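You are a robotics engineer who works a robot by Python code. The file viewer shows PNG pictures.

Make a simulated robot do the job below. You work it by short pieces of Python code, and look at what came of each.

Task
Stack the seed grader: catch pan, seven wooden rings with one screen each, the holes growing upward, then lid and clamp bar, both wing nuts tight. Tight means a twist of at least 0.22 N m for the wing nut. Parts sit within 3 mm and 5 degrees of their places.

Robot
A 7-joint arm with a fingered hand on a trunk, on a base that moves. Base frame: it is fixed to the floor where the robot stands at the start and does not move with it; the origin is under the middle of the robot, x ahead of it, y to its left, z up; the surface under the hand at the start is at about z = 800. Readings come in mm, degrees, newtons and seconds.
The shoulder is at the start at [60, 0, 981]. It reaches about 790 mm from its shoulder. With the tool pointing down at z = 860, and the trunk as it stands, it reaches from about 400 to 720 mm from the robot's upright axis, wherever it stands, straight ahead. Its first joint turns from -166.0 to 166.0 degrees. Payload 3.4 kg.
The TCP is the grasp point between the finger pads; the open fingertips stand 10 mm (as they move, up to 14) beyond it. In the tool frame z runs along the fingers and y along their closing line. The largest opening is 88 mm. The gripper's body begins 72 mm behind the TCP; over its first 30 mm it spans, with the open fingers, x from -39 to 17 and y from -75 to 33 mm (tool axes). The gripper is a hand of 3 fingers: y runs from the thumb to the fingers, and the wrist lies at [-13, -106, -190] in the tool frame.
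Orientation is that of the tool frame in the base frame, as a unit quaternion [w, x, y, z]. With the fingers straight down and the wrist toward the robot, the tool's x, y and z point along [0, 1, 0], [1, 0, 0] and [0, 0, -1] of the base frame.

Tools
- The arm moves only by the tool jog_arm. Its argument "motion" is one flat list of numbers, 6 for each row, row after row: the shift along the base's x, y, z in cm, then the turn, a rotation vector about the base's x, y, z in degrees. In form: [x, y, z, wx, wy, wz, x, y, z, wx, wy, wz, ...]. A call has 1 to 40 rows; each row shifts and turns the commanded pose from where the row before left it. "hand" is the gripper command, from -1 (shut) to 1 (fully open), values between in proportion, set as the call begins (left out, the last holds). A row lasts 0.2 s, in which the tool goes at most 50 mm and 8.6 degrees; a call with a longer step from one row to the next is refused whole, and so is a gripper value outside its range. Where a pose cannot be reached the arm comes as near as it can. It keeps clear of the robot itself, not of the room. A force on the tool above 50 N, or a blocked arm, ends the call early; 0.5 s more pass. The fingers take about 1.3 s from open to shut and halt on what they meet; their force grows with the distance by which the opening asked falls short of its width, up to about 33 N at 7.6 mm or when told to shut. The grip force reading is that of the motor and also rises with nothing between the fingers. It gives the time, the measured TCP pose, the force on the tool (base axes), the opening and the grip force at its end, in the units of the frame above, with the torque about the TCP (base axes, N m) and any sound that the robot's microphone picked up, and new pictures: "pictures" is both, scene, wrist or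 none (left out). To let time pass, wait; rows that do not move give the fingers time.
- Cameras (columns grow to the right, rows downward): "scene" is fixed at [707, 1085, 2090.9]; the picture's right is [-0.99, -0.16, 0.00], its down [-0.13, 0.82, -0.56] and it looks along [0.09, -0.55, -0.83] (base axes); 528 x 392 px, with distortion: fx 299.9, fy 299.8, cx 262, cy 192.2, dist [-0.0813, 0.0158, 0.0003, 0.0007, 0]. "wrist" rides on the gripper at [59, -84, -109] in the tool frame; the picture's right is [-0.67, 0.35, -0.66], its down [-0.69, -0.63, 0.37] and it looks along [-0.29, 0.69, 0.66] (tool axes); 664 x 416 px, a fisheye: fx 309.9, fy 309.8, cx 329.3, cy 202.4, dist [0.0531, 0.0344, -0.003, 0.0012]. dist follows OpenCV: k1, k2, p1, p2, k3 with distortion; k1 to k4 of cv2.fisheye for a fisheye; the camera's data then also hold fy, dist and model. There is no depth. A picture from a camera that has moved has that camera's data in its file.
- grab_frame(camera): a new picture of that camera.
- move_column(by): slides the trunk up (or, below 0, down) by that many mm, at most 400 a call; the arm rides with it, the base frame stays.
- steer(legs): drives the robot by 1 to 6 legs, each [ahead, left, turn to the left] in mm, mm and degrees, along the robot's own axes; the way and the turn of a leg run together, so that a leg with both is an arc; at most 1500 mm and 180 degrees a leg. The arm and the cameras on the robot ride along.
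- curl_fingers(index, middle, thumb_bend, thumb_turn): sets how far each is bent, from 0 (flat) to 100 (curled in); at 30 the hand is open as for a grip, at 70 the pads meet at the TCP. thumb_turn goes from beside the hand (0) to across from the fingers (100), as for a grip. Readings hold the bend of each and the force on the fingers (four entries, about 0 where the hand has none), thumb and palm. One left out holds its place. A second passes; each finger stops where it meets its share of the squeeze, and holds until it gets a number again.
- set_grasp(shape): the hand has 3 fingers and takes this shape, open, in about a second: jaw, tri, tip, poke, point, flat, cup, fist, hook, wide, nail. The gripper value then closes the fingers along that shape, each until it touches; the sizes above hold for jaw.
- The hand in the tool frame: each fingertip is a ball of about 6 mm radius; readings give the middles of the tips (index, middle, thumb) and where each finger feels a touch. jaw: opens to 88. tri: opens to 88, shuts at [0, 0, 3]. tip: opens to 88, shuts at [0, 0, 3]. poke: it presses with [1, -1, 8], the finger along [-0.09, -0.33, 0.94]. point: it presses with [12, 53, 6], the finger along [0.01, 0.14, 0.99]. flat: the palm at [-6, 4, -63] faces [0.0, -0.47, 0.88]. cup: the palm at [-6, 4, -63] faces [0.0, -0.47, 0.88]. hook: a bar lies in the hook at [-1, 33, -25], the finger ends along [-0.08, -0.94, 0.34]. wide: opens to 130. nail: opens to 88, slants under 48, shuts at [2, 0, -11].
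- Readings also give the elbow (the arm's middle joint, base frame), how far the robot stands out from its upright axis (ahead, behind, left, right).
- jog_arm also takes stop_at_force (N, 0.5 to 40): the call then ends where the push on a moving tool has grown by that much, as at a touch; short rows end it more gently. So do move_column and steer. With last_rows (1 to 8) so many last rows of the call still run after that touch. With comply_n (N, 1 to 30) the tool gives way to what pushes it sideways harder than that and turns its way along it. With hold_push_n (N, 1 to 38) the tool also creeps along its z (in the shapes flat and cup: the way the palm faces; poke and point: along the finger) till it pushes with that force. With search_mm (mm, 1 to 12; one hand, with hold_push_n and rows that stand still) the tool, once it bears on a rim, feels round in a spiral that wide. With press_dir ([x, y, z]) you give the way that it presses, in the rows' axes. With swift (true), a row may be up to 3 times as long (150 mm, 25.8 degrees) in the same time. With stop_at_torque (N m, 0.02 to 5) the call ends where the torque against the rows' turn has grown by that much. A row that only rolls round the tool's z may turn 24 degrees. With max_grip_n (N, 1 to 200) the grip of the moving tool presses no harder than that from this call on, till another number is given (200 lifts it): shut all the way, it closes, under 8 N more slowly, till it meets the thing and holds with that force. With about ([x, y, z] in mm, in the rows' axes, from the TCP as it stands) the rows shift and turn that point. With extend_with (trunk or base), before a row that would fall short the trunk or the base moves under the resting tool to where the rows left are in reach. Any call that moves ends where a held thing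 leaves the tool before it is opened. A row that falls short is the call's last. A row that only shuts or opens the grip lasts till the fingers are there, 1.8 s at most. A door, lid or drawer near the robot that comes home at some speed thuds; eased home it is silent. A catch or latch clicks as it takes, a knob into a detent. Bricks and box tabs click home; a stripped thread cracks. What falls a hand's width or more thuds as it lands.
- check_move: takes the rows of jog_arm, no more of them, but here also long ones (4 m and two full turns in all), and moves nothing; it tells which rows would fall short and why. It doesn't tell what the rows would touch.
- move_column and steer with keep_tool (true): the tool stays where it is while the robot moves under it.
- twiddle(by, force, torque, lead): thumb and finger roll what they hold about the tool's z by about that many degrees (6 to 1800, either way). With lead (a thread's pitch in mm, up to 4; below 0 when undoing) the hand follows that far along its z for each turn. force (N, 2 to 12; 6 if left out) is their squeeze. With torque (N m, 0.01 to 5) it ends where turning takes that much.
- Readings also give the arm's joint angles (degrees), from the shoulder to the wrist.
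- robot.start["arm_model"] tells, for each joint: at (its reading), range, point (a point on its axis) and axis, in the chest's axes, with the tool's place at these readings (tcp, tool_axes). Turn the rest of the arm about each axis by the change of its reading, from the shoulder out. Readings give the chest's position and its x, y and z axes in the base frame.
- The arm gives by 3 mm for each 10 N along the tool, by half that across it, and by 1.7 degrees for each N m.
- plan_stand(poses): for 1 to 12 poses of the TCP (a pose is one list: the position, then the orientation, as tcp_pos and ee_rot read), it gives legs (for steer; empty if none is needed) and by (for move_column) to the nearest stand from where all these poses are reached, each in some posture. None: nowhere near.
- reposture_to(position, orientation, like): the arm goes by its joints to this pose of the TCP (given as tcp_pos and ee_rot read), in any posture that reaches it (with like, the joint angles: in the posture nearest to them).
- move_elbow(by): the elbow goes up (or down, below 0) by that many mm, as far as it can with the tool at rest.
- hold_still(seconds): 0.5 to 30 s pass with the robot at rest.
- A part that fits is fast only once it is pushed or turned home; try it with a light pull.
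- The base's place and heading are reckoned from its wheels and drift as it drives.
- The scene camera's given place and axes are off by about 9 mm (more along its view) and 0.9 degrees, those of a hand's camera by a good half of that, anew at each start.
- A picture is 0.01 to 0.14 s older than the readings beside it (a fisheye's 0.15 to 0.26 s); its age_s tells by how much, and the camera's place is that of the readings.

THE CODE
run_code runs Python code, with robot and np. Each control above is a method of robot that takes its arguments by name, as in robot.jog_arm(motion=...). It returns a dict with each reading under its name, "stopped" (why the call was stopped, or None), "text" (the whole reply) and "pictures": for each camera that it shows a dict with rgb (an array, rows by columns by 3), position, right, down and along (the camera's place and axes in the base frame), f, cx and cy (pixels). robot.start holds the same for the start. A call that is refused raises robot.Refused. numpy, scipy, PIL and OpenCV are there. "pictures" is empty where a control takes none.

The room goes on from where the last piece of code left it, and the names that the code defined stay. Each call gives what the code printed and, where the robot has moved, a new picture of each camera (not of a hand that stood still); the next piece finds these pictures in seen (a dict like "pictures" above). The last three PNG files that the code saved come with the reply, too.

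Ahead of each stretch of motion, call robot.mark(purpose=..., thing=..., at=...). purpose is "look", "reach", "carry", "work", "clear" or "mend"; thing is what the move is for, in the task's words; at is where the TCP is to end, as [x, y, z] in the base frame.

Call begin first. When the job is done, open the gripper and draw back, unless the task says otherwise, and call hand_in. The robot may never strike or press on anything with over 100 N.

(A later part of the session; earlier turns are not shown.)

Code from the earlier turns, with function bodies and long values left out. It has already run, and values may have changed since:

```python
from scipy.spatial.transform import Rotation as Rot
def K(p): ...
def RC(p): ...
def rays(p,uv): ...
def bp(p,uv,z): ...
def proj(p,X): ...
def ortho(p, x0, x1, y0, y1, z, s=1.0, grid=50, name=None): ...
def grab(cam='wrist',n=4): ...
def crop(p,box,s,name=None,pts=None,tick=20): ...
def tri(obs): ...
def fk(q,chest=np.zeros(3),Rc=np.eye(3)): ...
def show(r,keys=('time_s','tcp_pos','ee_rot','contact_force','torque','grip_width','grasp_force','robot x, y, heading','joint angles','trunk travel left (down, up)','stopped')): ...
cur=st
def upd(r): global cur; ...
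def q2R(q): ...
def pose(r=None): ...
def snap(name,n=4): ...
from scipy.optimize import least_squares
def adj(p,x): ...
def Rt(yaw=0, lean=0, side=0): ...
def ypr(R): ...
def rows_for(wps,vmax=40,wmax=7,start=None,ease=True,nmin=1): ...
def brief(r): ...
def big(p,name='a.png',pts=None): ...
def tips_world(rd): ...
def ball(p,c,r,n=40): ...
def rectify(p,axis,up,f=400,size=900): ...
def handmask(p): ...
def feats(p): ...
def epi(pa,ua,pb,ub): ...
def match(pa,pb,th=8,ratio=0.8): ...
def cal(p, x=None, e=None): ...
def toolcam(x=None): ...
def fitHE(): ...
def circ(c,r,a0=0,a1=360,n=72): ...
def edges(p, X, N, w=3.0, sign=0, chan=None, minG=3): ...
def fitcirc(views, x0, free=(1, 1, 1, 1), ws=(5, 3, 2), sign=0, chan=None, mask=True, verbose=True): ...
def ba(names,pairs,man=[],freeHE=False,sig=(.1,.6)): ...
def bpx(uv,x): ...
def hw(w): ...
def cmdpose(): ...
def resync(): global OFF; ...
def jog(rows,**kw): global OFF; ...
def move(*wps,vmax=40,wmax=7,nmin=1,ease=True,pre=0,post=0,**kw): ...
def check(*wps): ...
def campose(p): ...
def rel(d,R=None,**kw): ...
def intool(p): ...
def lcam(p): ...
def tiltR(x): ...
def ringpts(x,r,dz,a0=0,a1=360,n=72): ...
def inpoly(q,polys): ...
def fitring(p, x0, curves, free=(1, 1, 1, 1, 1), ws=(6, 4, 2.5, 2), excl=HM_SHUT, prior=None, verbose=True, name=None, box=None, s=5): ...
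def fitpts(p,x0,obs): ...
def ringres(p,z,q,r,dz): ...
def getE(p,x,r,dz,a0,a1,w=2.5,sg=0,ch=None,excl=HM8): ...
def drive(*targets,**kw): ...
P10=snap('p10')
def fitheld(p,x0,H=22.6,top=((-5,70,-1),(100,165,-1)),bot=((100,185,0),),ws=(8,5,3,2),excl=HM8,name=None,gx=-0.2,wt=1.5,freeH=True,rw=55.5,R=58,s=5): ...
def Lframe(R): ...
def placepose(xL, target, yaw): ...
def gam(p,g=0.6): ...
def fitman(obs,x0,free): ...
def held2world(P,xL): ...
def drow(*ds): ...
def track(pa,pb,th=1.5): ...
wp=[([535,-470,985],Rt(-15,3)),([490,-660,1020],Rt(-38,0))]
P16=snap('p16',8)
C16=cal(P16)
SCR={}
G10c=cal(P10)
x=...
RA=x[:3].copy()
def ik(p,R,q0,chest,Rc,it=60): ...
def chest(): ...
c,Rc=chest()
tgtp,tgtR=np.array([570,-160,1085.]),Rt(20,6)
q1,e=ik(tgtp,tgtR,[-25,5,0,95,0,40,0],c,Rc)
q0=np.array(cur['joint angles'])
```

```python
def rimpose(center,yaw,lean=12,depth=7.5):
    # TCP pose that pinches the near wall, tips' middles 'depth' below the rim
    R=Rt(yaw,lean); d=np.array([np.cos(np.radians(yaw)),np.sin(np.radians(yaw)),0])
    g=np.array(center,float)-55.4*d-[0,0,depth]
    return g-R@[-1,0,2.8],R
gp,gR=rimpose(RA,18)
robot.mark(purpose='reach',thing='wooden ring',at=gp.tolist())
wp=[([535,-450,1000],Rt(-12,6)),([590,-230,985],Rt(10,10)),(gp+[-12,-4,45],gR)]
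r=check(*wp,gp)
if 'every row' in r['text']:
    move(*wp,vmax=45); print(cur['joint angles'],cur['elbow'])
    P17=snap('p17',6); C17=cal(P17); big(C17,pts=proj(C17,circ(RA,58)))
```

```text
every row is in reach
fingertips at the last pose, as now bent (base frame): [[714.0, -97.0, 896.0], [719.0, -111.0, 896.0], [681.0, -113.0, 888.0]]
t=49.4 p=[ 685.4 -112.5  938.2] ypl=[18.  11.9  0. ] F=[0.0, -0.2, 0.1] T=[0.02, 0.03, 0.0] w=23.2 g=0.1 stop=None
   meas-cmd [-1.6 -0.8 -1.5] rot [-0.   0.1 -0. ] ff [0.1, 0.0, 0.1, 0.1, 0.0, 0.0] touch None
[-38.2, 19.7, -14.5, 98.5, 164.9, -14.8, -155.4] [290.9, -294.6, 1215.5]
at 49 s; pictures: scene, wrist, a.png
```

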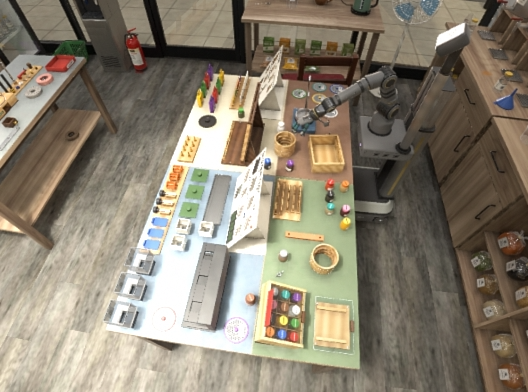

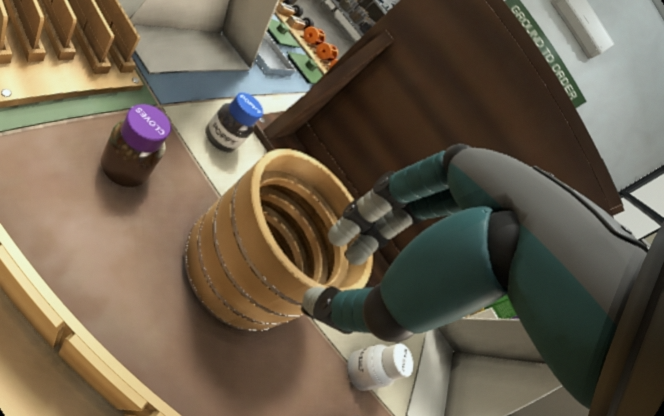

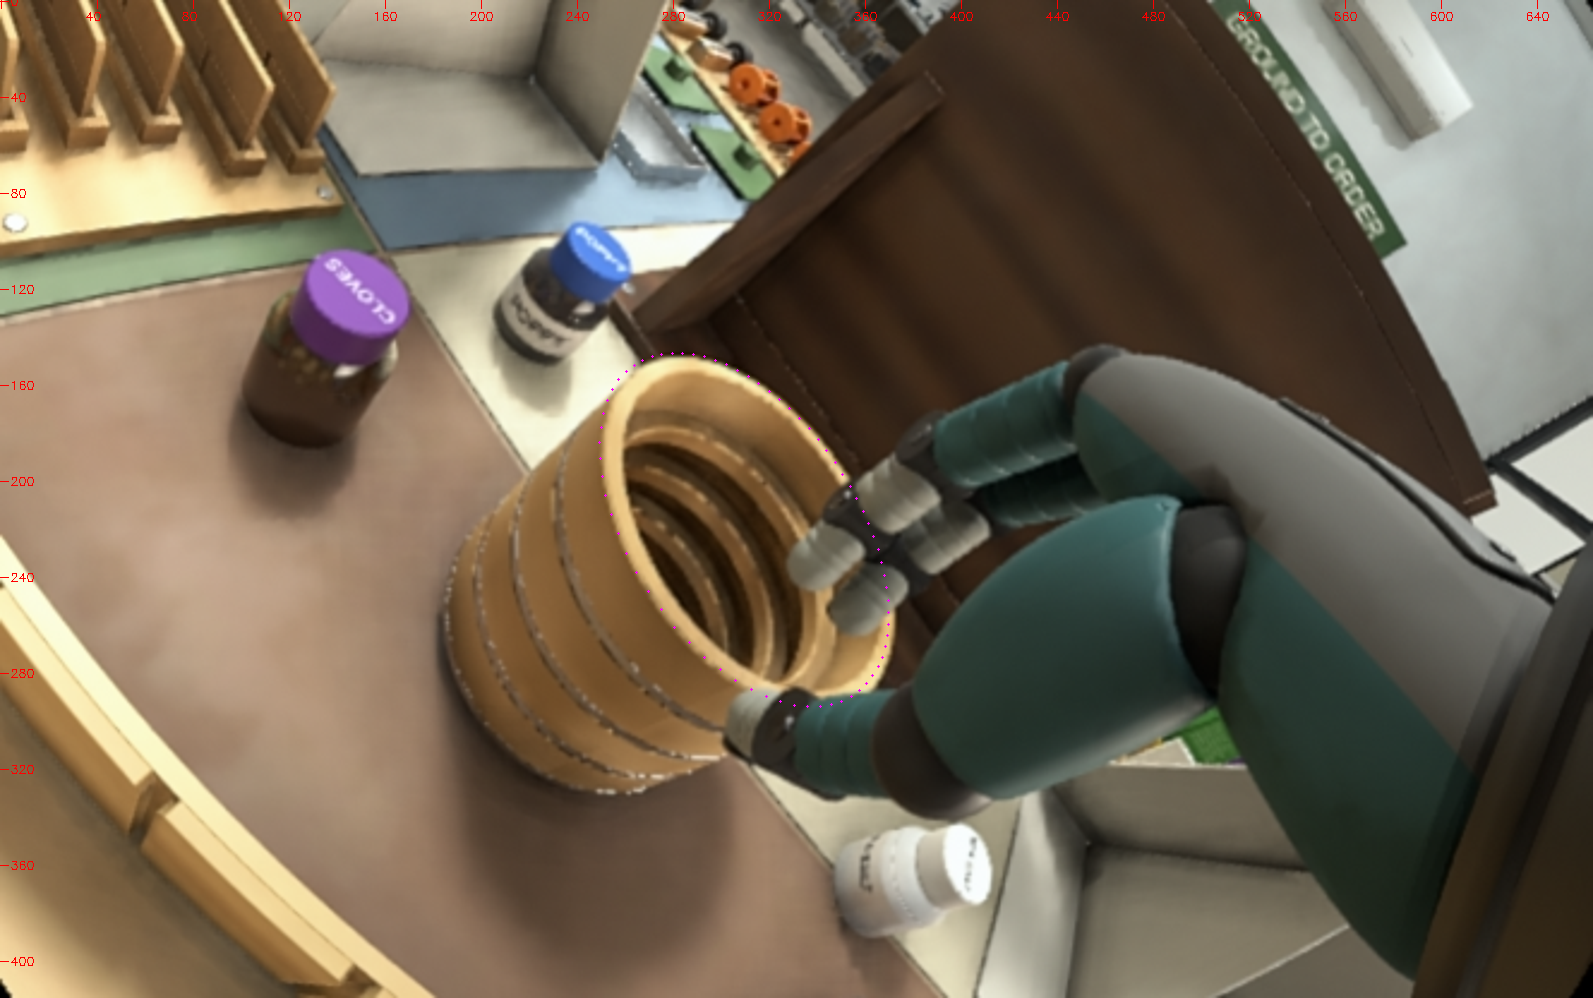

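```python
c,Rc=chest(); p,R=pose()
q0=np.array(cur['joint angles'])
q1,e=ik(p+[0,0,10],R,[q0[0],q0[1],q0[2],q0[3],q0[4]-180,-q0[5],q0[6]+180],c,Rc); print(q1,e)
for s in np.linspace(0,1,11):
    t,Rq,pts,ax=fk(q0+(q1-q0)*s,c,Rc); print(round(s,1),t,ypr(Rq),'cam',t+Rq@[63,-84,-109])
x=fitring(C17,[*RA,0,0],[(58,0,0,200,0),(58,0,255,285,0)],free=(1,1,1,0,0),excl=[[(300,285),(325,230),(345,200),(380,170),(420,200),(365,265),(372,285),(340,290)]],ws=(5,3,2))
for k in (1,2,3): fitring(C17,x-[0,0,24*k,0,0],[(58,0,120,190,0)],free=(0,0,1,0,0),excl=[],ws=(2,))
RA=x[:3].copy()
crop(C17,(230,130,390,300),7,'a.png',np.vstack([proj(C17,circ(RA,58)),proj(C17,circ(RA-[0,0,20],53,-40,70,30)),proj(C17,circ(RA-[0,0,20],46,-40,70,30))]));
```

```text
[-38.3  19.  -14.4  97.6 -15.1  16.3  24.4] 3.693203533147447e-13
0.0 [ 685.7 -113.7  938.4] [18.  11.8  0.1] cam [ 566.9  -86.3 1028. ]
0.1 [ 700.8 -115.1  952.2] [16.6 16.8 -0.6] cam [ 575.4  -85.5 1031.7]
0.2 [ 711.1 -109.7  966.1] [16.7 21.3 -0.1] cam [ 580.1  -83.1 1037. ]
0.3 [715.5 -99.6 977.2] [18.  24.6  1.2] cam [ 580.4  -79.7 1042.5]
0.4 [714.1 -87.9 983.5] [19.9 26.2  2.9] cam [ 577.2  -76.4 1046.9]
0.5 [708.1 -77.6 984.1] [22.  25.9  4.4] cam [ 571.7  -74.  1049.6]
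0.6 [699.6 -71.7 979.3] [23.7 23.8  5.5] cam [ 565.9  -73.2 1050.1]
0.7 [691.  -72.1 970.8] [24.4 20.6  5.7] cam [ 561.2  -74.1 1048.7]
0.8 [684.5 -79.5 960.9] [23.8 16.8  5. ] cam [ 559.2  -76.5 1045.7]
0.9 [682.3 -93.6 952.4] [21.6 13.6  3. ] cam [ 560.8  -80.1 1041.7]
1.0 [ 685.4 -112.5  948.2] [18.  11.9  0. ] cam [ 566.4  -84.9 1037.5]
ring [750.4 -93.  901.1   0.    0. ] n [79, 5] mad 0.23
ring [750.4 -93.  878.7   0.    0. ] n [18] mad 0.18
ring [750.4 -93.  855.    0.    0. ] n [16] mad 0.12
ring [750.4 -93.  829.5   0.    0. ] n [21] mad 0.58
at 49 s; pictures: a.png
```

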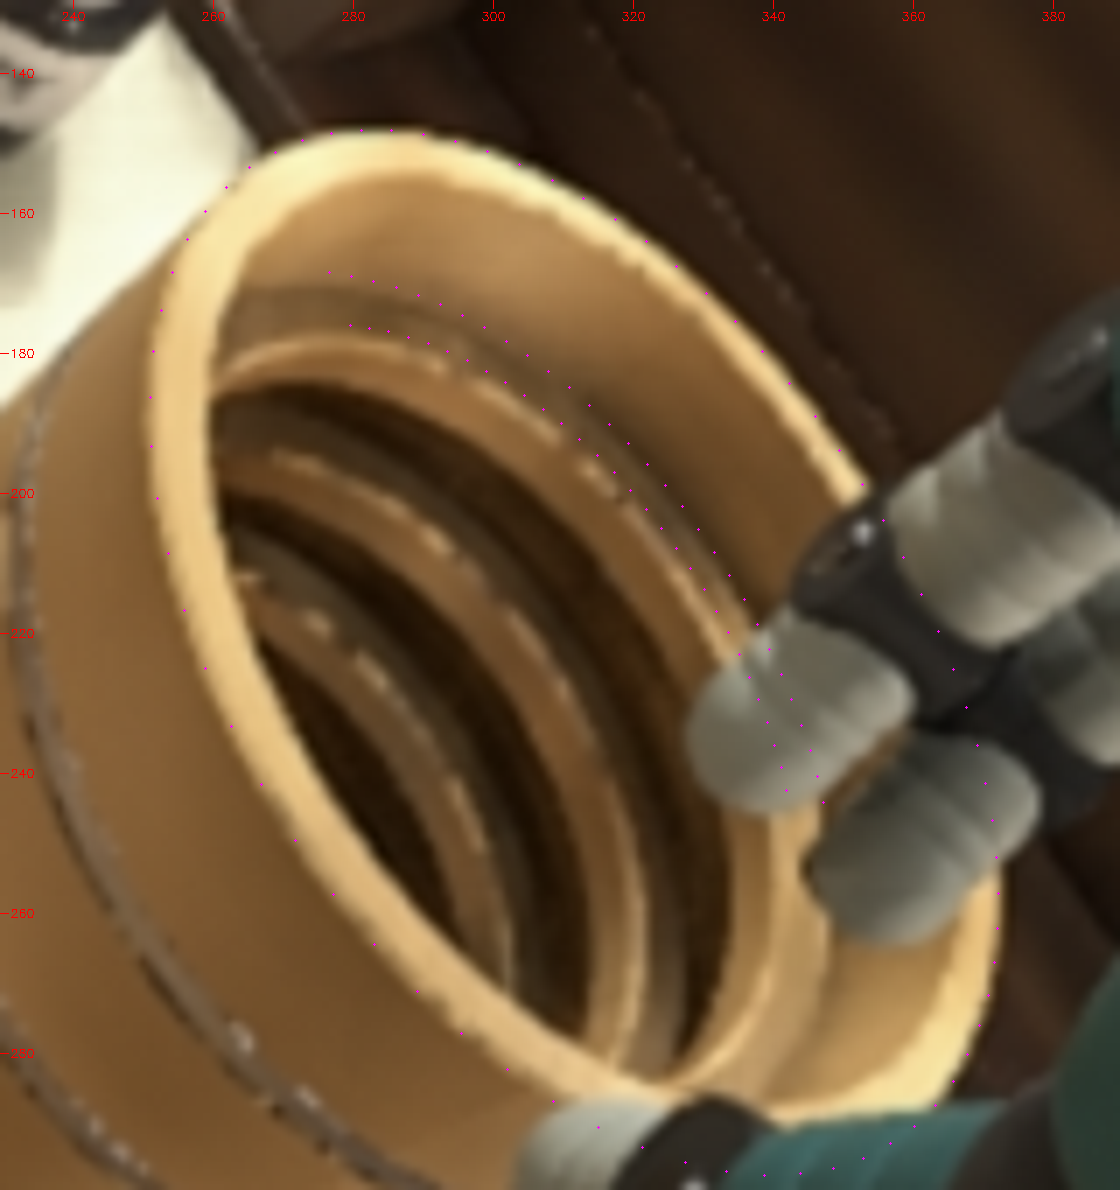

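```python
def R2q(R):
    q=Rot.from_matrix(R).as_quat(); return [float(q[3]),float(q[0]),float(q[1]),float(q[2])]
gp,gR=rimpose(RA,18,12,8.5)
robot.mark(purpose='mend',thing='wooden ring',at=(gp+[-8,-3,45]).tolist())
r=upd(robot.reposture_to(position=(gp+[-8,-3,45]).tolist(),orientation=R2q(gR),like=[float(v) for v in q1])); brief(r); print(r['joint angles'])
r=upd(robot.move_column(by=-100,keep_tool=True)); brief(r); print(r['joint angles'],r['elbow'],r['chest position']); resync()
P18=snap('p18',6); C18=cal(P18)
EXO=[[(298,280),(322,228),(343,198),(378,165),(445,145),(470,138),(560,180),(664,205),(664,416),(590,416),(505,305),(400,345),(340,335),(300,312)]]
x=fitring(C18,[*RA,0,0],[(58,0,0,200,0)],free=(1,1,1,0,0),excl=EXO,ws=(5,3,2),name='a.png')
```

```text
t=53.1 p=[ 688.6 -111.5  940.9] ypl=[18.2 12.   0.2] F=[-0.9, 0.9, -0.3] T=[-0.02, 0.04, 0.0] w=23.2 g=0.1 stop=None
[-37.8, 20.1, -14.4, 97.3, -13.1, 15.2, 22.3]
t=55.2 p=[ 687.2 -113.   941.8] ypl=[18.2 12.   0. ] F=[0.1, -0.1, -0.6] T=[-0.01, -0.01, 0.0] w=23.2 g=0.1 stop=None
[-33.9, 15.0, -10.1, 85.3, -9.5, 31.8, 16.0] [278.1, -310.1, 1126.3] [134.8, -369.8, 882.3]
ring [751.9 -91.1 903.3   0.    0. ] n [79] mad 0.17
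at 55 s; pictures: scene, wrist, a.png
```

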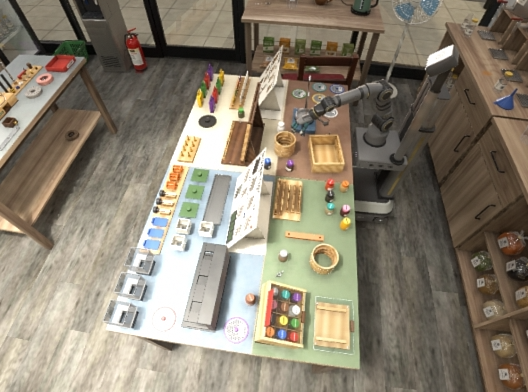

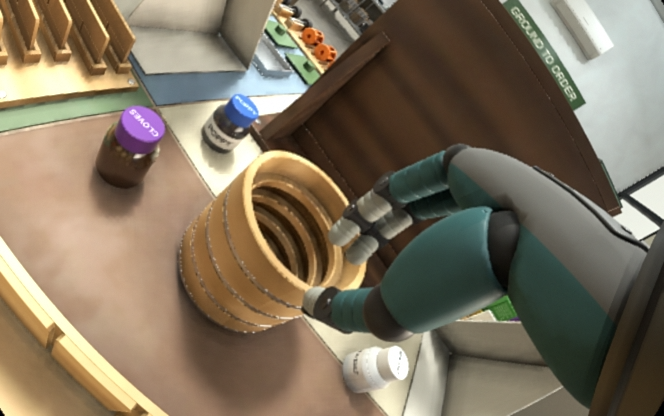

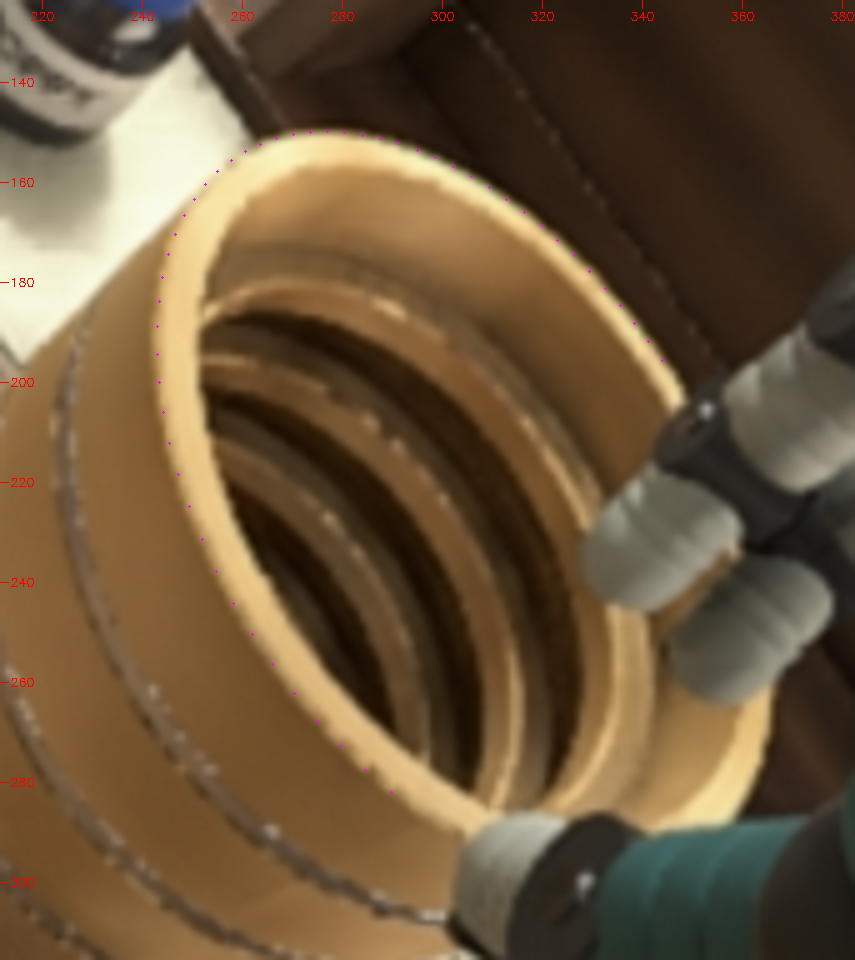

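```python
def via(P,*targets):
    # targets given in the frame of picture P -> waypoints for the commanded pose (call before any move after P)
    p,R=campose(P); pc,Rc=cmdpose(); out=[]
    for t in targets:
        if isinstance(t,tuple): out.append((pc+np.array(t[0])-p,t[1]))
        else: out.append(pc+np.array(t)-p)
    return out
gp,gR=rimpose(x[:3],18,12,9)
robot.mark(purpose='reach',thing='wooden ring',at=gp.tolist())
move(*via(P18,(gp+[-1,0,18],gR),gp),vmax=22)
jog([[0]*6],hand=-1); print(cur['fingertips'])
robot.mark(purpose='carry',thing='wooden ring',at=[604,-351,885])
p,R=cmdpose(); move(p+[0,0,14],p+[-8,-3,40],vmax=16)
P19=snap('p19',6)
HL=fitheld(P19,[56,0,-4,0,13],H=22.5,ws=(12,8,4,2),top=((-5,70,-1),(100,165,-1)),name='a.png')
```

```text
t=56.4 p=[ 698.3 -107.   897.3] ypl=[17.9 12.1 -0. ] F=[0.7, 0.2, -0.3] T=[0.02, 0.0, -0.03] w=23.2 g=0.0 stop=None
   meas-cmd [1.4 0.7 0.5] rot [ 0.  -0.1 -0.1] ff [0.0, 0.0, 0.0, 0.0, 0.1, 0.0] touch None
t=57.9 p=[ 698.3 -107.3  896.8] ypl=[17.8 12.1  0. ] F=[0.3, -0.1, 0.2] T=[0.03, 0.01, -0.01] w=0.4 g=22.4 stop=None
   meas-cmd [1.4 0.4 0. ] rot [ 0.  -0.1 -0.2] ff [14.4, 8.7, 0.0, 0.1, 22.5, 0.0] touch [[7.4, 3.2, 3.5], [-9.4, 4.0, 3.6], [1.2, -1.4, 3.0]]
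[[6.6, 5.6, 3.4], [-6.7, 7.3, 3.2], [0.8, -5.5, 2.0]]
t=59.3 p=[ 690.  -109.5  934.9] ypl=[17.8 12.1  0. ] F=[0.2, 0.0, -0.1] T=[-0.01, 0.05, -0.01] w=0.4 g=23.3 stop=None
   meas-cmd [ 1.1  1.2 -1.9] rot [ 0.  -0.1 -0.2] ff [14.1, 8.2, 0.0, 0.0, 22.2, 0.0] touch [[6.1, 2.4, 3.3], [-9.2, 5.4, 3.4], [0.3, -2.3, 2.8]]
held [ 56.1  -0.5  -6.3   0.8  12.4 -22.8] grip [-0.2 -0.4 -4.2] 56 33 mad 0.12
at 59 s; pictures: scene, wrist, a.png
```

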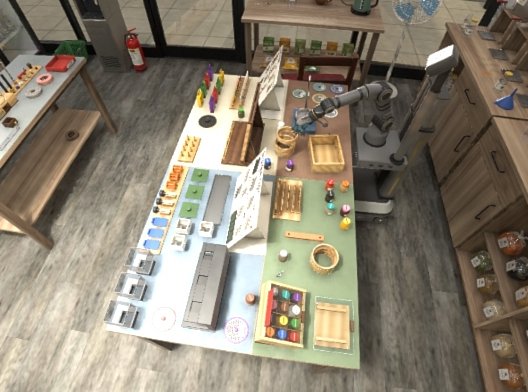

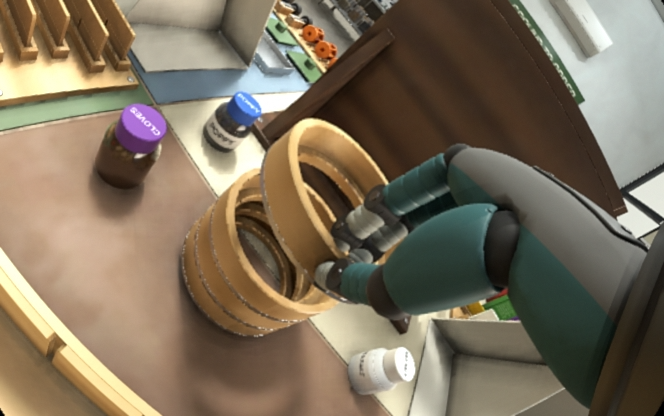

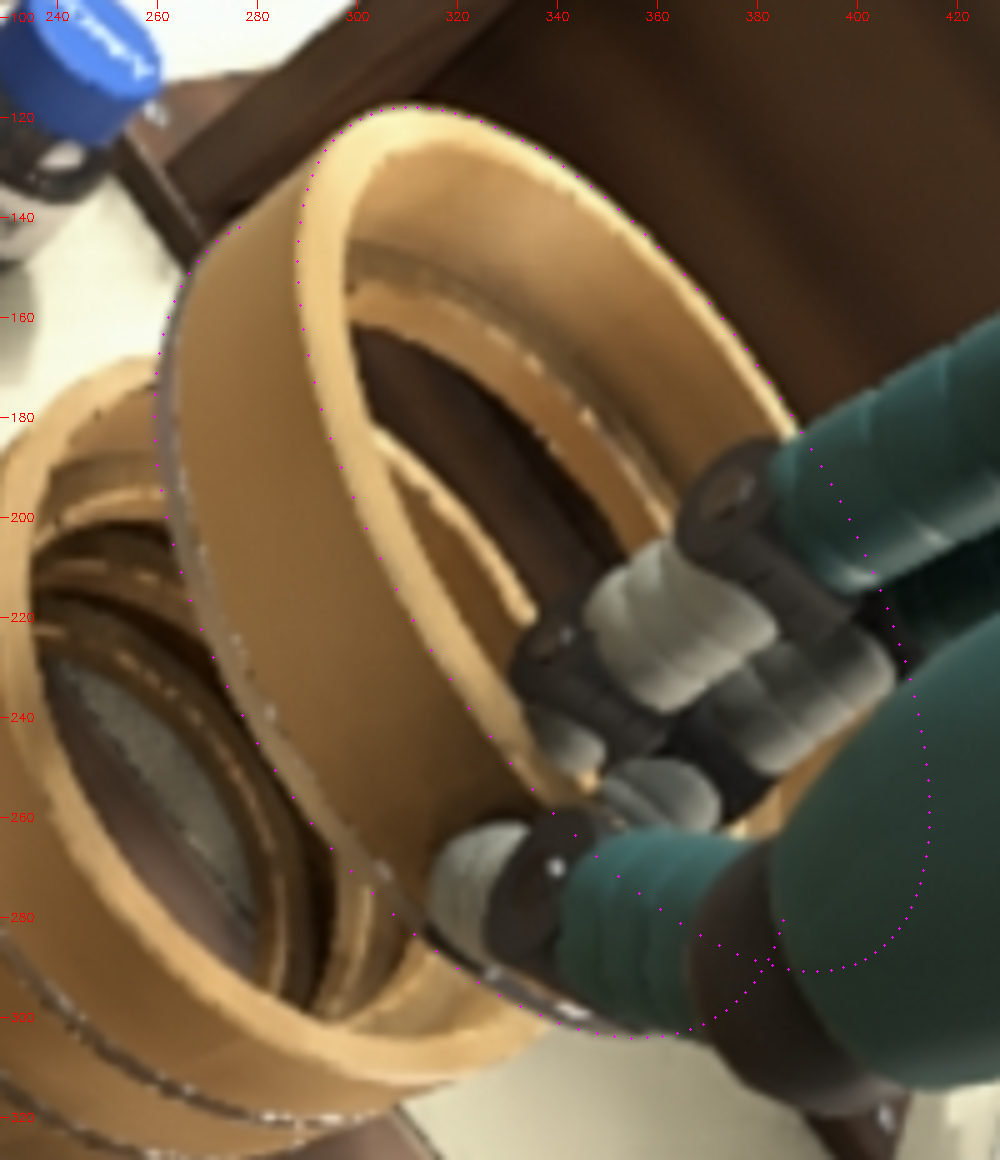

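```python
TOP=np.array([659.3,-350.6,870.2])
def ringway(HL,pts):
    return [placepose(HL,p[:3],p[3]) for p in pts]
def rodclear(rows,HL,rods):
    p,R=cmdpose(); m=1e9
    for w in rows:
        for k in range(4):
            p=p+w[:3]*2.5; R=Rot.from_rotvec(np.radians(w[3:]/4)).as_matrix()@R
            c=p+Lframe(R)@HL[:3]
            m=min(m,min(np.hypot(*(c[:2]-r))-62 for r in rods))
    return m
RODS=[TOP[:2]+[-2.3,75.5],TOP[:2]+[2.3,-75.5]]
wp=ringway(HL,[(665,-130,965,15),(575,-215,965,9),(558,-300,950,4),(590,-350,935,2),(650,-351,920,2),(*TOP[:2],TOP[2]+37,2)])
rows=rows_for(wp,40,start=cmdpose()); print(len(rows),rodclear(rows,HL,RODS))
r=check(*wp)
if 'every row' in r['text']:
    jog(rows); print(cur['joint angles'])
    P20=snap('p20',6); C20=cal(P20)
    HL=fitheld(P20,HL,H=22.8,ws=(5,3,2)); print(held2world(P20,HL))
    x=fitring(C20,[*TOP,0,0],[(58,0,85,225,-1)],free=(1,1,0,0,0),excl=[],ws=(4,3,2),name='a.png',box=(200,100,420,340))
```

```text
13 13.530606577952824
every row is in reach
fingertips at the last pose, as now bent (base frame): [[610.0, -346.0, 899.0], [612.0, -360.0, 899.0], [599.0, -351.0, 897.0]]
t=63.0 p=[ 604.7 -353.9  902.1] ypl=[ 2.  12.7 -1. ] F=[0.2, -0.5, -0.1] T=[0.01, 0.03, -0.02] w=0.2 g=33.2 stop=None
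   meas-cmd [ 2.5 -1.2  0.1] rot [-0.2 -0.3 -0.1] ff [21.5, 11.7, 0.1, 0.1, 31.7, 0.1] touch [[4.6, 3.5, 2.1], [-9.2, 4.8, 2.7], [0.5, -1.9, 3.3]]
[-52.7, -24.6, -46.1, 126.1, -47.6, 27.2, 36.5]
held [ 58.2  -3.9  -6.7   0.1  11.5 -23.2] grip [ 1.8 -3.9 -5.4] 49 33 mad 0.13
(array([ 663.4, -356.4,  907.4]), array([-0.8, -1. ]))
ring [ 657.9 -349.7  870.2    0.     0. ] n [47] mad 0.11
at 63 s; pictures: scene, wrist, a.png
```

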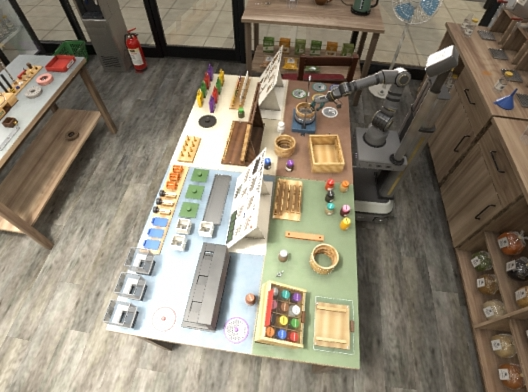

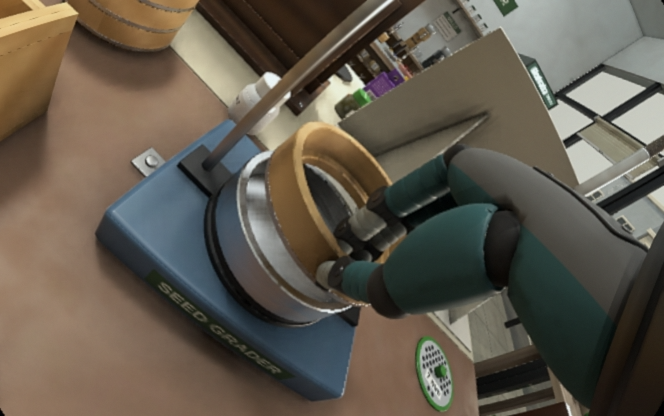

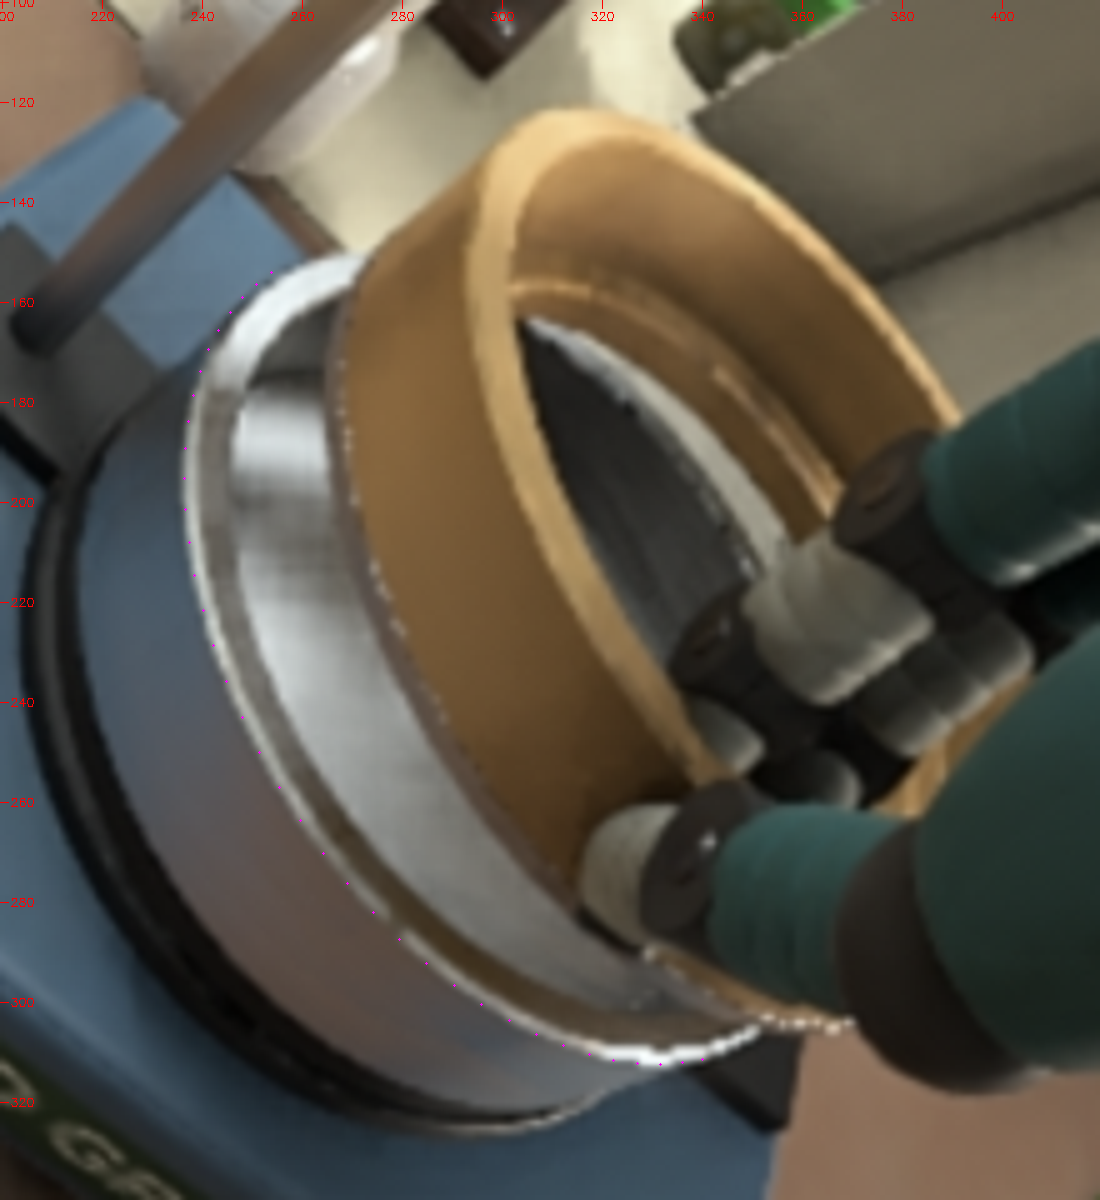

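```python
HM9=[[(313,280),(316,262),(337,255),(333,228),(362,188),(385,180),(440,148),(470,138),(560,180),(645,235),(664,205),(664,416),(590,416),(505,305),(420,322),(385,325),(366,300),(345,292),(328,291)]]
def rl(e,c=0.7): return np.sign(e)*c*np.sqrt(np.log1p((e/c)**2))
def fitheld(p,x0,H=22.8,top=((-5,70,-1),(100,165,-1)),bot=((100,185,0),(195,240,0)),ws=(8,5,3,2),excl=None,name=None,gx=0.0,wt=2.0,rw=55.5,R=58,s=5,wH=2):
    excl=HM9 if excl is None else excl
    L=lcam(p); x=np.r_[x0[:5],-H]
    for w in ws:
        qt=np.vstack([getE(L,x[:5],R,0,a,b,w,sg,excl=excl) for a,b,sg in top]); qb=np.vstack([getE(L,x[:5],R,x[5],a,b,w,sg,excl=excl).reshape(-1,2) for a,b,sg in bot])
        def f(y):
            z=y[:5]; g=z[:3]+tiltR(z)@[-rw,0,-8]
            return np.r_[rl(ringres(L,z,qt,R,0)),rl(ringres(L,z,qb,R,y[5])),wt*(g[0]-gx),(y[5]+H)*wH]
        so=least_squares(f,x); x=so.x
    print('held',x,'grip',x[:3]+tiltR(x)@[-rw,0,-8],len(qt),len(qb),'mad',np.median(np.abs(so.fun)).round(2),'rms',np.sqrt((so.fun**2).mean()).round(2))
    if name:
        pts=np.vstack([proj(L,ringpts(x,R,0,n=120)),proj(L,ringpts(x,R,x[5],80,260,60))])
        crop(L,(max(0,int(pts[:,0].min())-30),max(0,int(pts[:,1].min())-20),min(664,int(pts[:,0].max())+15),min(416,int(pts[:,1].max())+25)),s,name,pts)
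    return x
print(cur['fingertips'])
for wt in (0.01,2,10):
    h=fitheld(P20,HL,ws=(5,3,2),wt=wt,name='a.png'); print(held2world(P20,h))
h19=fitheld(P19,[56,-.5,-6.3,.8,12.4],ws=(3,2),wt=.01)
EXH=[[(262,150),(300,110),(400,190),(664,200),(664,416),(370,330),(352,300),(325,292),(285,245),(262,195)]]
x=fitring(C20,[*TOP,0,0],[(58,0,65,235,-1)],free=(1,1,1,0,0),excl=EXH,ws=(4,3,2))
```

```text
[[5.4, 5.9, 3.3], [-8.4, 7.2, 2.8], [0.8, -5.5, 2.0]]
held [ 57.6  -3.8  -6.3   0.3  11.6 -22.9] grip [ 1.6 -3.8 -3. ] 49 44 mad 0.17 rms 0.39
(array([ 662.7, -356.3,  907.7]), array([-0.7, -0.9]))
held [ 56.3  -3.4  -5.1   0.1  11.9 -22.5] grip [ 0.3 -3.3 -1.5] 47 42 mad 0.14 rms 0.38
(array([ 661.2, -356. ,  908.6]), array([-0.8, -0.6]))
held [ 56.   -3.3  -4.8   0.1  12.  -22.5] grip [ 0.  -3.3 -1.1] 47 41 mad 0.15 rms 0.39
(array([ 660.8, -355.9,  908.8]), array([-0.9, -0.5]))
held [ 56.3  -0.5  -6.4   0.8  12.4 -22.8] grip [ 0.4 -0.5 -2.4] 56 44 mad 0.13 rms 0.25
ring [ 659.5 -350.8  868.1    0.     0. ] n [62] mad 0.35
at 63 s; pictures: a.png
```

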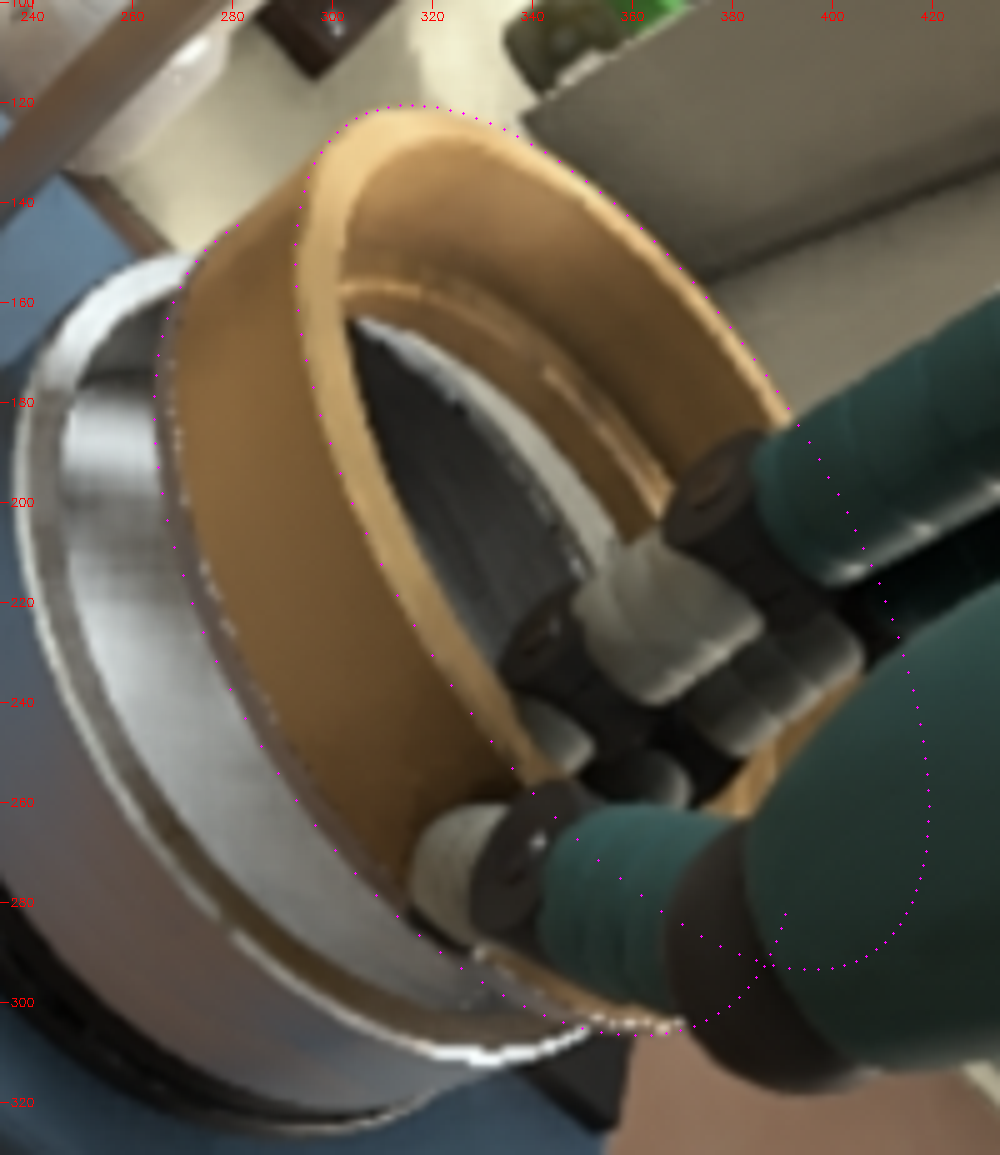

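```python
def seat(err,dz,tilt,bias=1.0,over=1.0,force=5):
    # err: xy correction, dz: drop to the seat (>0), tilt: present tilt (rx,ry) of the held ring
    a=max(dz-11,0); 
    rows=[[(err[0]+bias)/10,err[1]/10,-a/10,-tilt[0],-tilt[1],0]]
    rem=dz-a+over
    for fr,bx in ((.3,0),(.25,0),(.2,0),(.15,-.75*bias),(.1,-.75*bias)): rows.append([bx/10,0,-rem*fr/10,0,0,0])
    return jog(rows,stop_at_force=force)
seat([-3.0,5.8],15.6,[-.8,0],bias=1.0)
P21=snap('p21',6); C21=cal(P21)
HL=fitheld(P21,[56.3,-3,-6,0,12],ws=(6,3,2),gx=.5); print(held2world(P21,HL))
crop(C21,(200,100,420,340),5,'a.png');
```

```text
t=65.2 p=[ 601.4 -346.6  887.7] ypl=[ 1.9 12.6  0. ] F=[0.6, 0.5, 1.3] T=[-0.03, -0.01, 0.02] w=0.2 g=33.4 stop=stopped in row 6: the force on the tool changed by as much as was asked; the commanded pose now lies on the row's line, as far along as the tool got
   meas-cmd [2.7 0.3 2.3] rot [ 0.  -0.2 -0. ] ff [21.8, 11.8, 0.0, 0.0, 30.9, 0.0] touch [[6.0, 2.8, 3.0], [-9.0, 3.4, 3.6], [0.6, -1.8, 3.3]]
time_s: 65.2
tcp_pos: [601.4, -346.6, 887.7]
ee_rot: [0.076, 0.691, 0.714, 0.079]
contact_force: [0.6, 0.5, 1.3]
torque: [-0.03, -0.01, 0.02]
grip_width: 0.2
grasp_force: 33.4
shape: wide
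bend: [70.0, 69.0, 72.0, 100.0]
finger forces: [21.8, 11.8, 0.0, 0.0, 30.9, 0.0]
fingertips: [[5.4, 5.9, 3.3], [-8.4, 7.2, 2.8], [2.5, -5.1, 1.9]]
touch: [[6.0, 2.8, 3.0], [-9.0, 3.4, 3.6], [0.6, -1.8, 3.3]]
joint angles: [-51.0, -23.4, -45.0, 128.8, -48.4, 23.9, 39.2]
elbow: [166.3, -444.6, 1131.3]
joints allow a turn about the tool's z of: [190.0, -200.0]
trunk travel left (down, up): [-354.0, 236.0]
robot x, y, heading: [137.1, -369.2, 2.9]
stands out: [501.0, 259.0, 276.0, 276.0]
chest position: [135.1, -370.2, 881.0]
chest axes: [[0.9987, 0.0518, 0.0006], [-0.0518, 0.9987, -0.0005], [-0.0006, 0.0005, 1.0]]
stopped in row 6: the force on the tool changed by as much as was asked; the commanded pose now lies on the row's line, as far along as the tool got
held [ 56.4  -5.2  -3.1  -0.4   9.5 -23. ] grip [ 0.4 -5.2 -1.8] 51 44 mad 0.17 rms 0.4
(array([ 657.8, -350.2,  897. ]), array([-0.2, -3. ]))
at 65 s; pictures: scene, wrist, a.png
```

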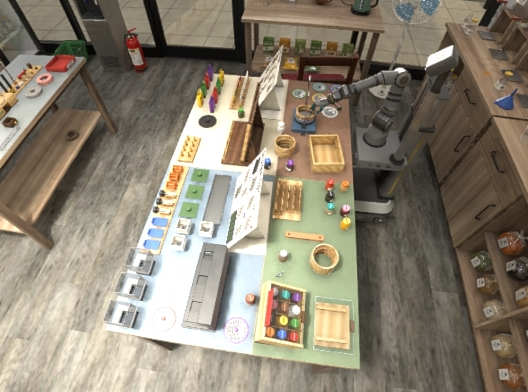

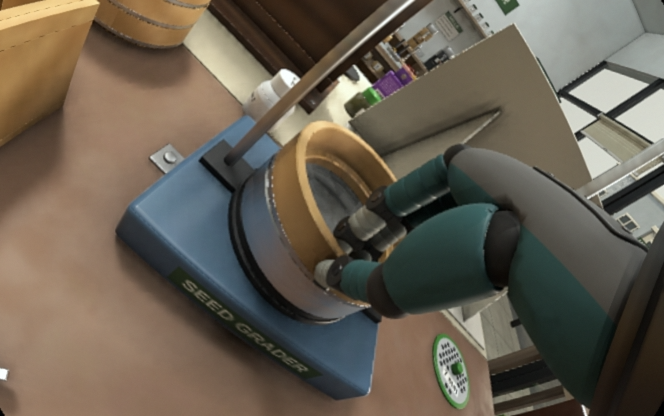

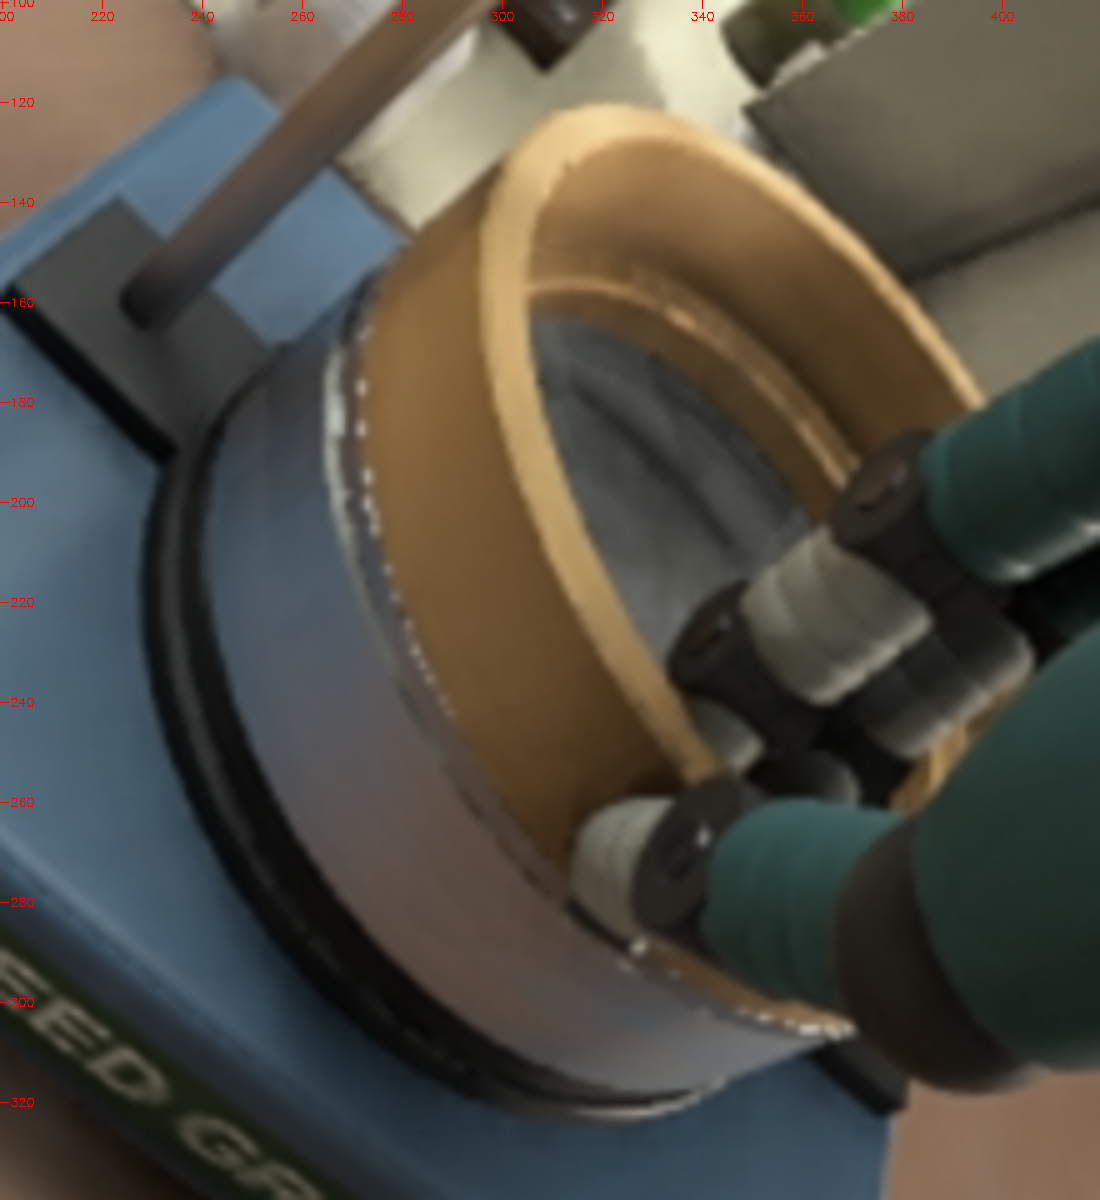

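```python
jog([[-.15,0.0,0,0,0.5,0],[-.1,0,0,0,1.5,0],[0,0,-.03,0,2,0]])
P22=snap('p22',6); C22=cal(P22)
HL=fitheld(P22,HL,ws=(6,3,2),gx=.5); print(held2world(P22,HL))
crop(C22,(200,100,420,340),5,'a.png');
```

```text
t=66.2 p=[ 601.2 -346.   887. ] ypl=[1.9 8.8 0.1] F=[3.9, -0.1, 0.9] T=[-0.02, -0.04, 0.07] w=0.2 g=33.0 stop=None
   meas-cmd [ 2.3  0.6 -0.4] rot [-0.1 -0.3  0.1] ff [22.2, 11.9, 0.0, 0.1, 29.2, 0.0] touch [[4.7, 2.8, 3.0], [-9.1, 3.7, 2.4], [0.7, -1.7, 2.4]]
held [ 56.4  -5.3   1.   -0.2   4.9 -22.9] grip [ 0.4 -5.3 -2.3] 52 41 mad 0.25 rms 0.43
(array([ 655.9, -351.2,  895. ]), array([ 0.1, -3.9]))
at 66 s; pictures: scene, wrist, a.png
```

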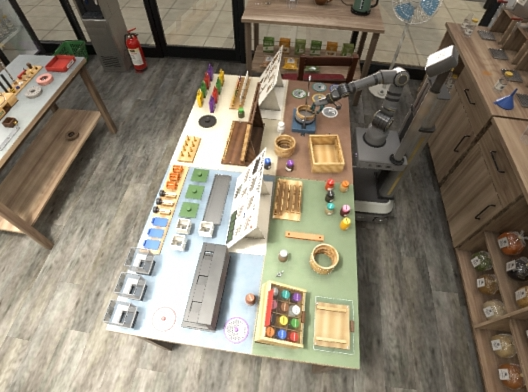

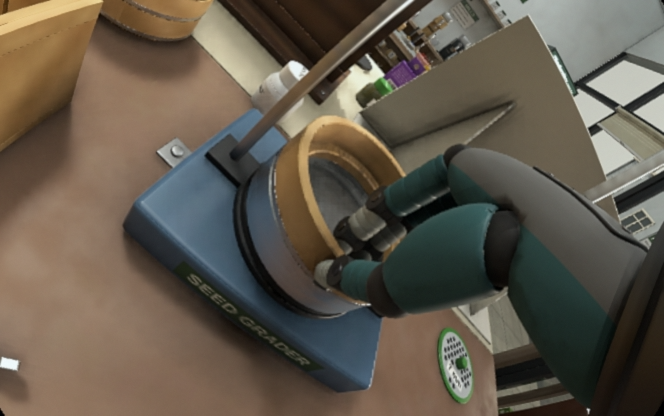

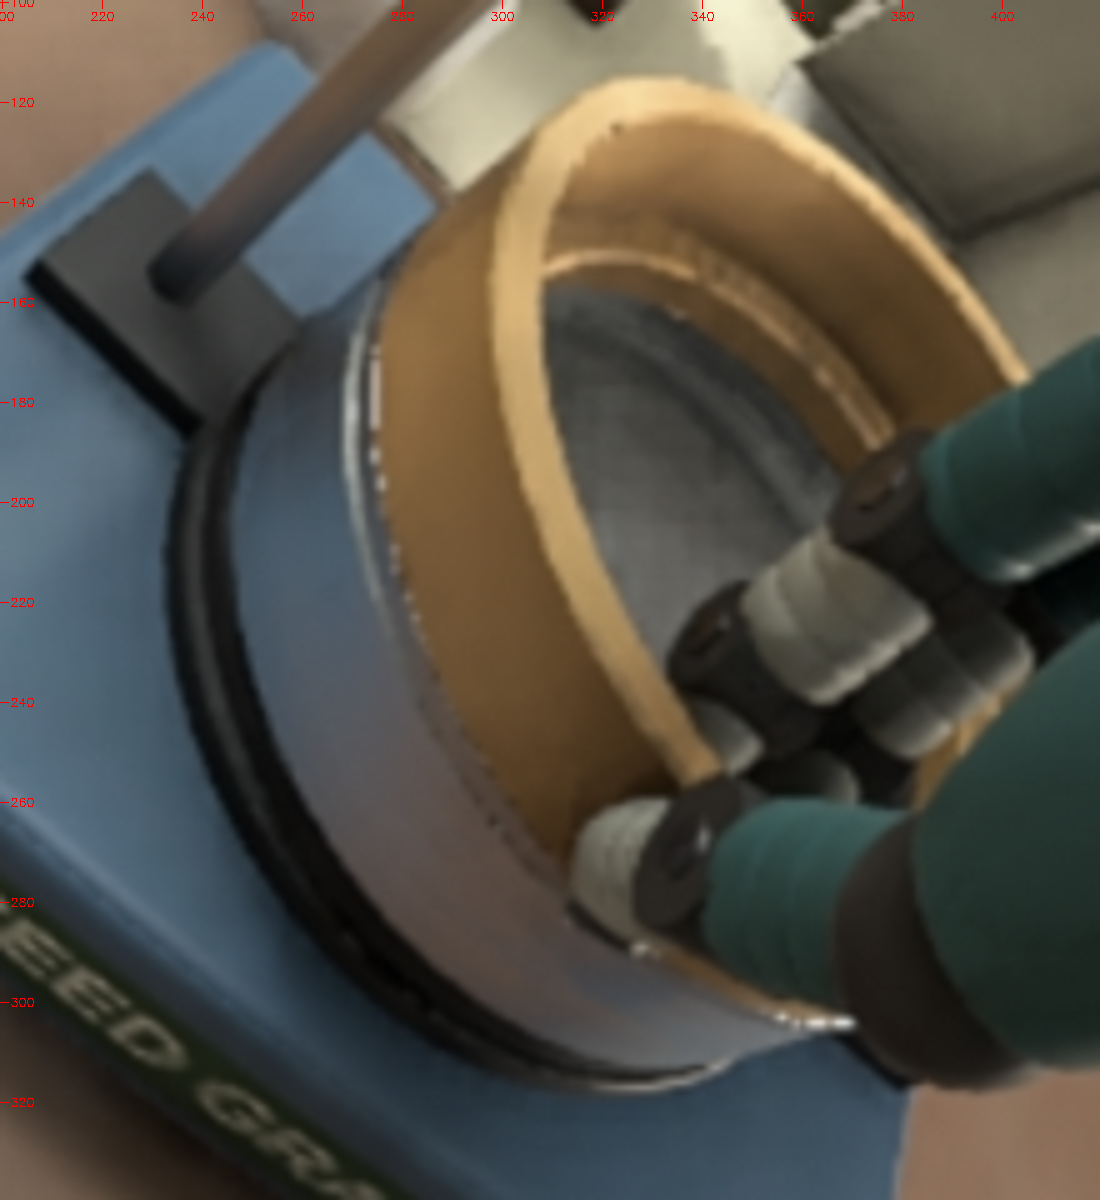

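```python
robot.mark(purpose='clear',thing='wooden ring',at=[592,-350,945])
p,R=cmdpose()
move(p+[0,0,22],([592,-350,940],Rt(0,6)),vmax=25,pre=3,hand=hw(24))
P23=snap('p23',6); C23=cal(P23)
x=fitring(C23,[658.7,-350.3,893.5,0,0],[(58,0,-20,200,0)],excl=EXO,ws=(5,3,2,1.5),name='a.png',box=(190,110,400,340))
```

```text
t=70.0 p=[ 593.9 -349.3  938.2] ypl=[-0.3  6.   0.2] F=[-0.4, -0.2, 0.2] T=[-0.02, 0.02, -0.01] w=26.2 g=0.0 stop=None
   meas-cmd [ 1.9  0.7 -1.8] rot [ 0.2  0.  -0.2] ff [0.1, 0.1, 0.0, 0.1, 0.0, 0.0] touch None
ring [ 668.6 -350.6  882.4    2.6   -1.6] n [79] mad 0.32
at 70 s; pictures: scene, wrist, a.png
```

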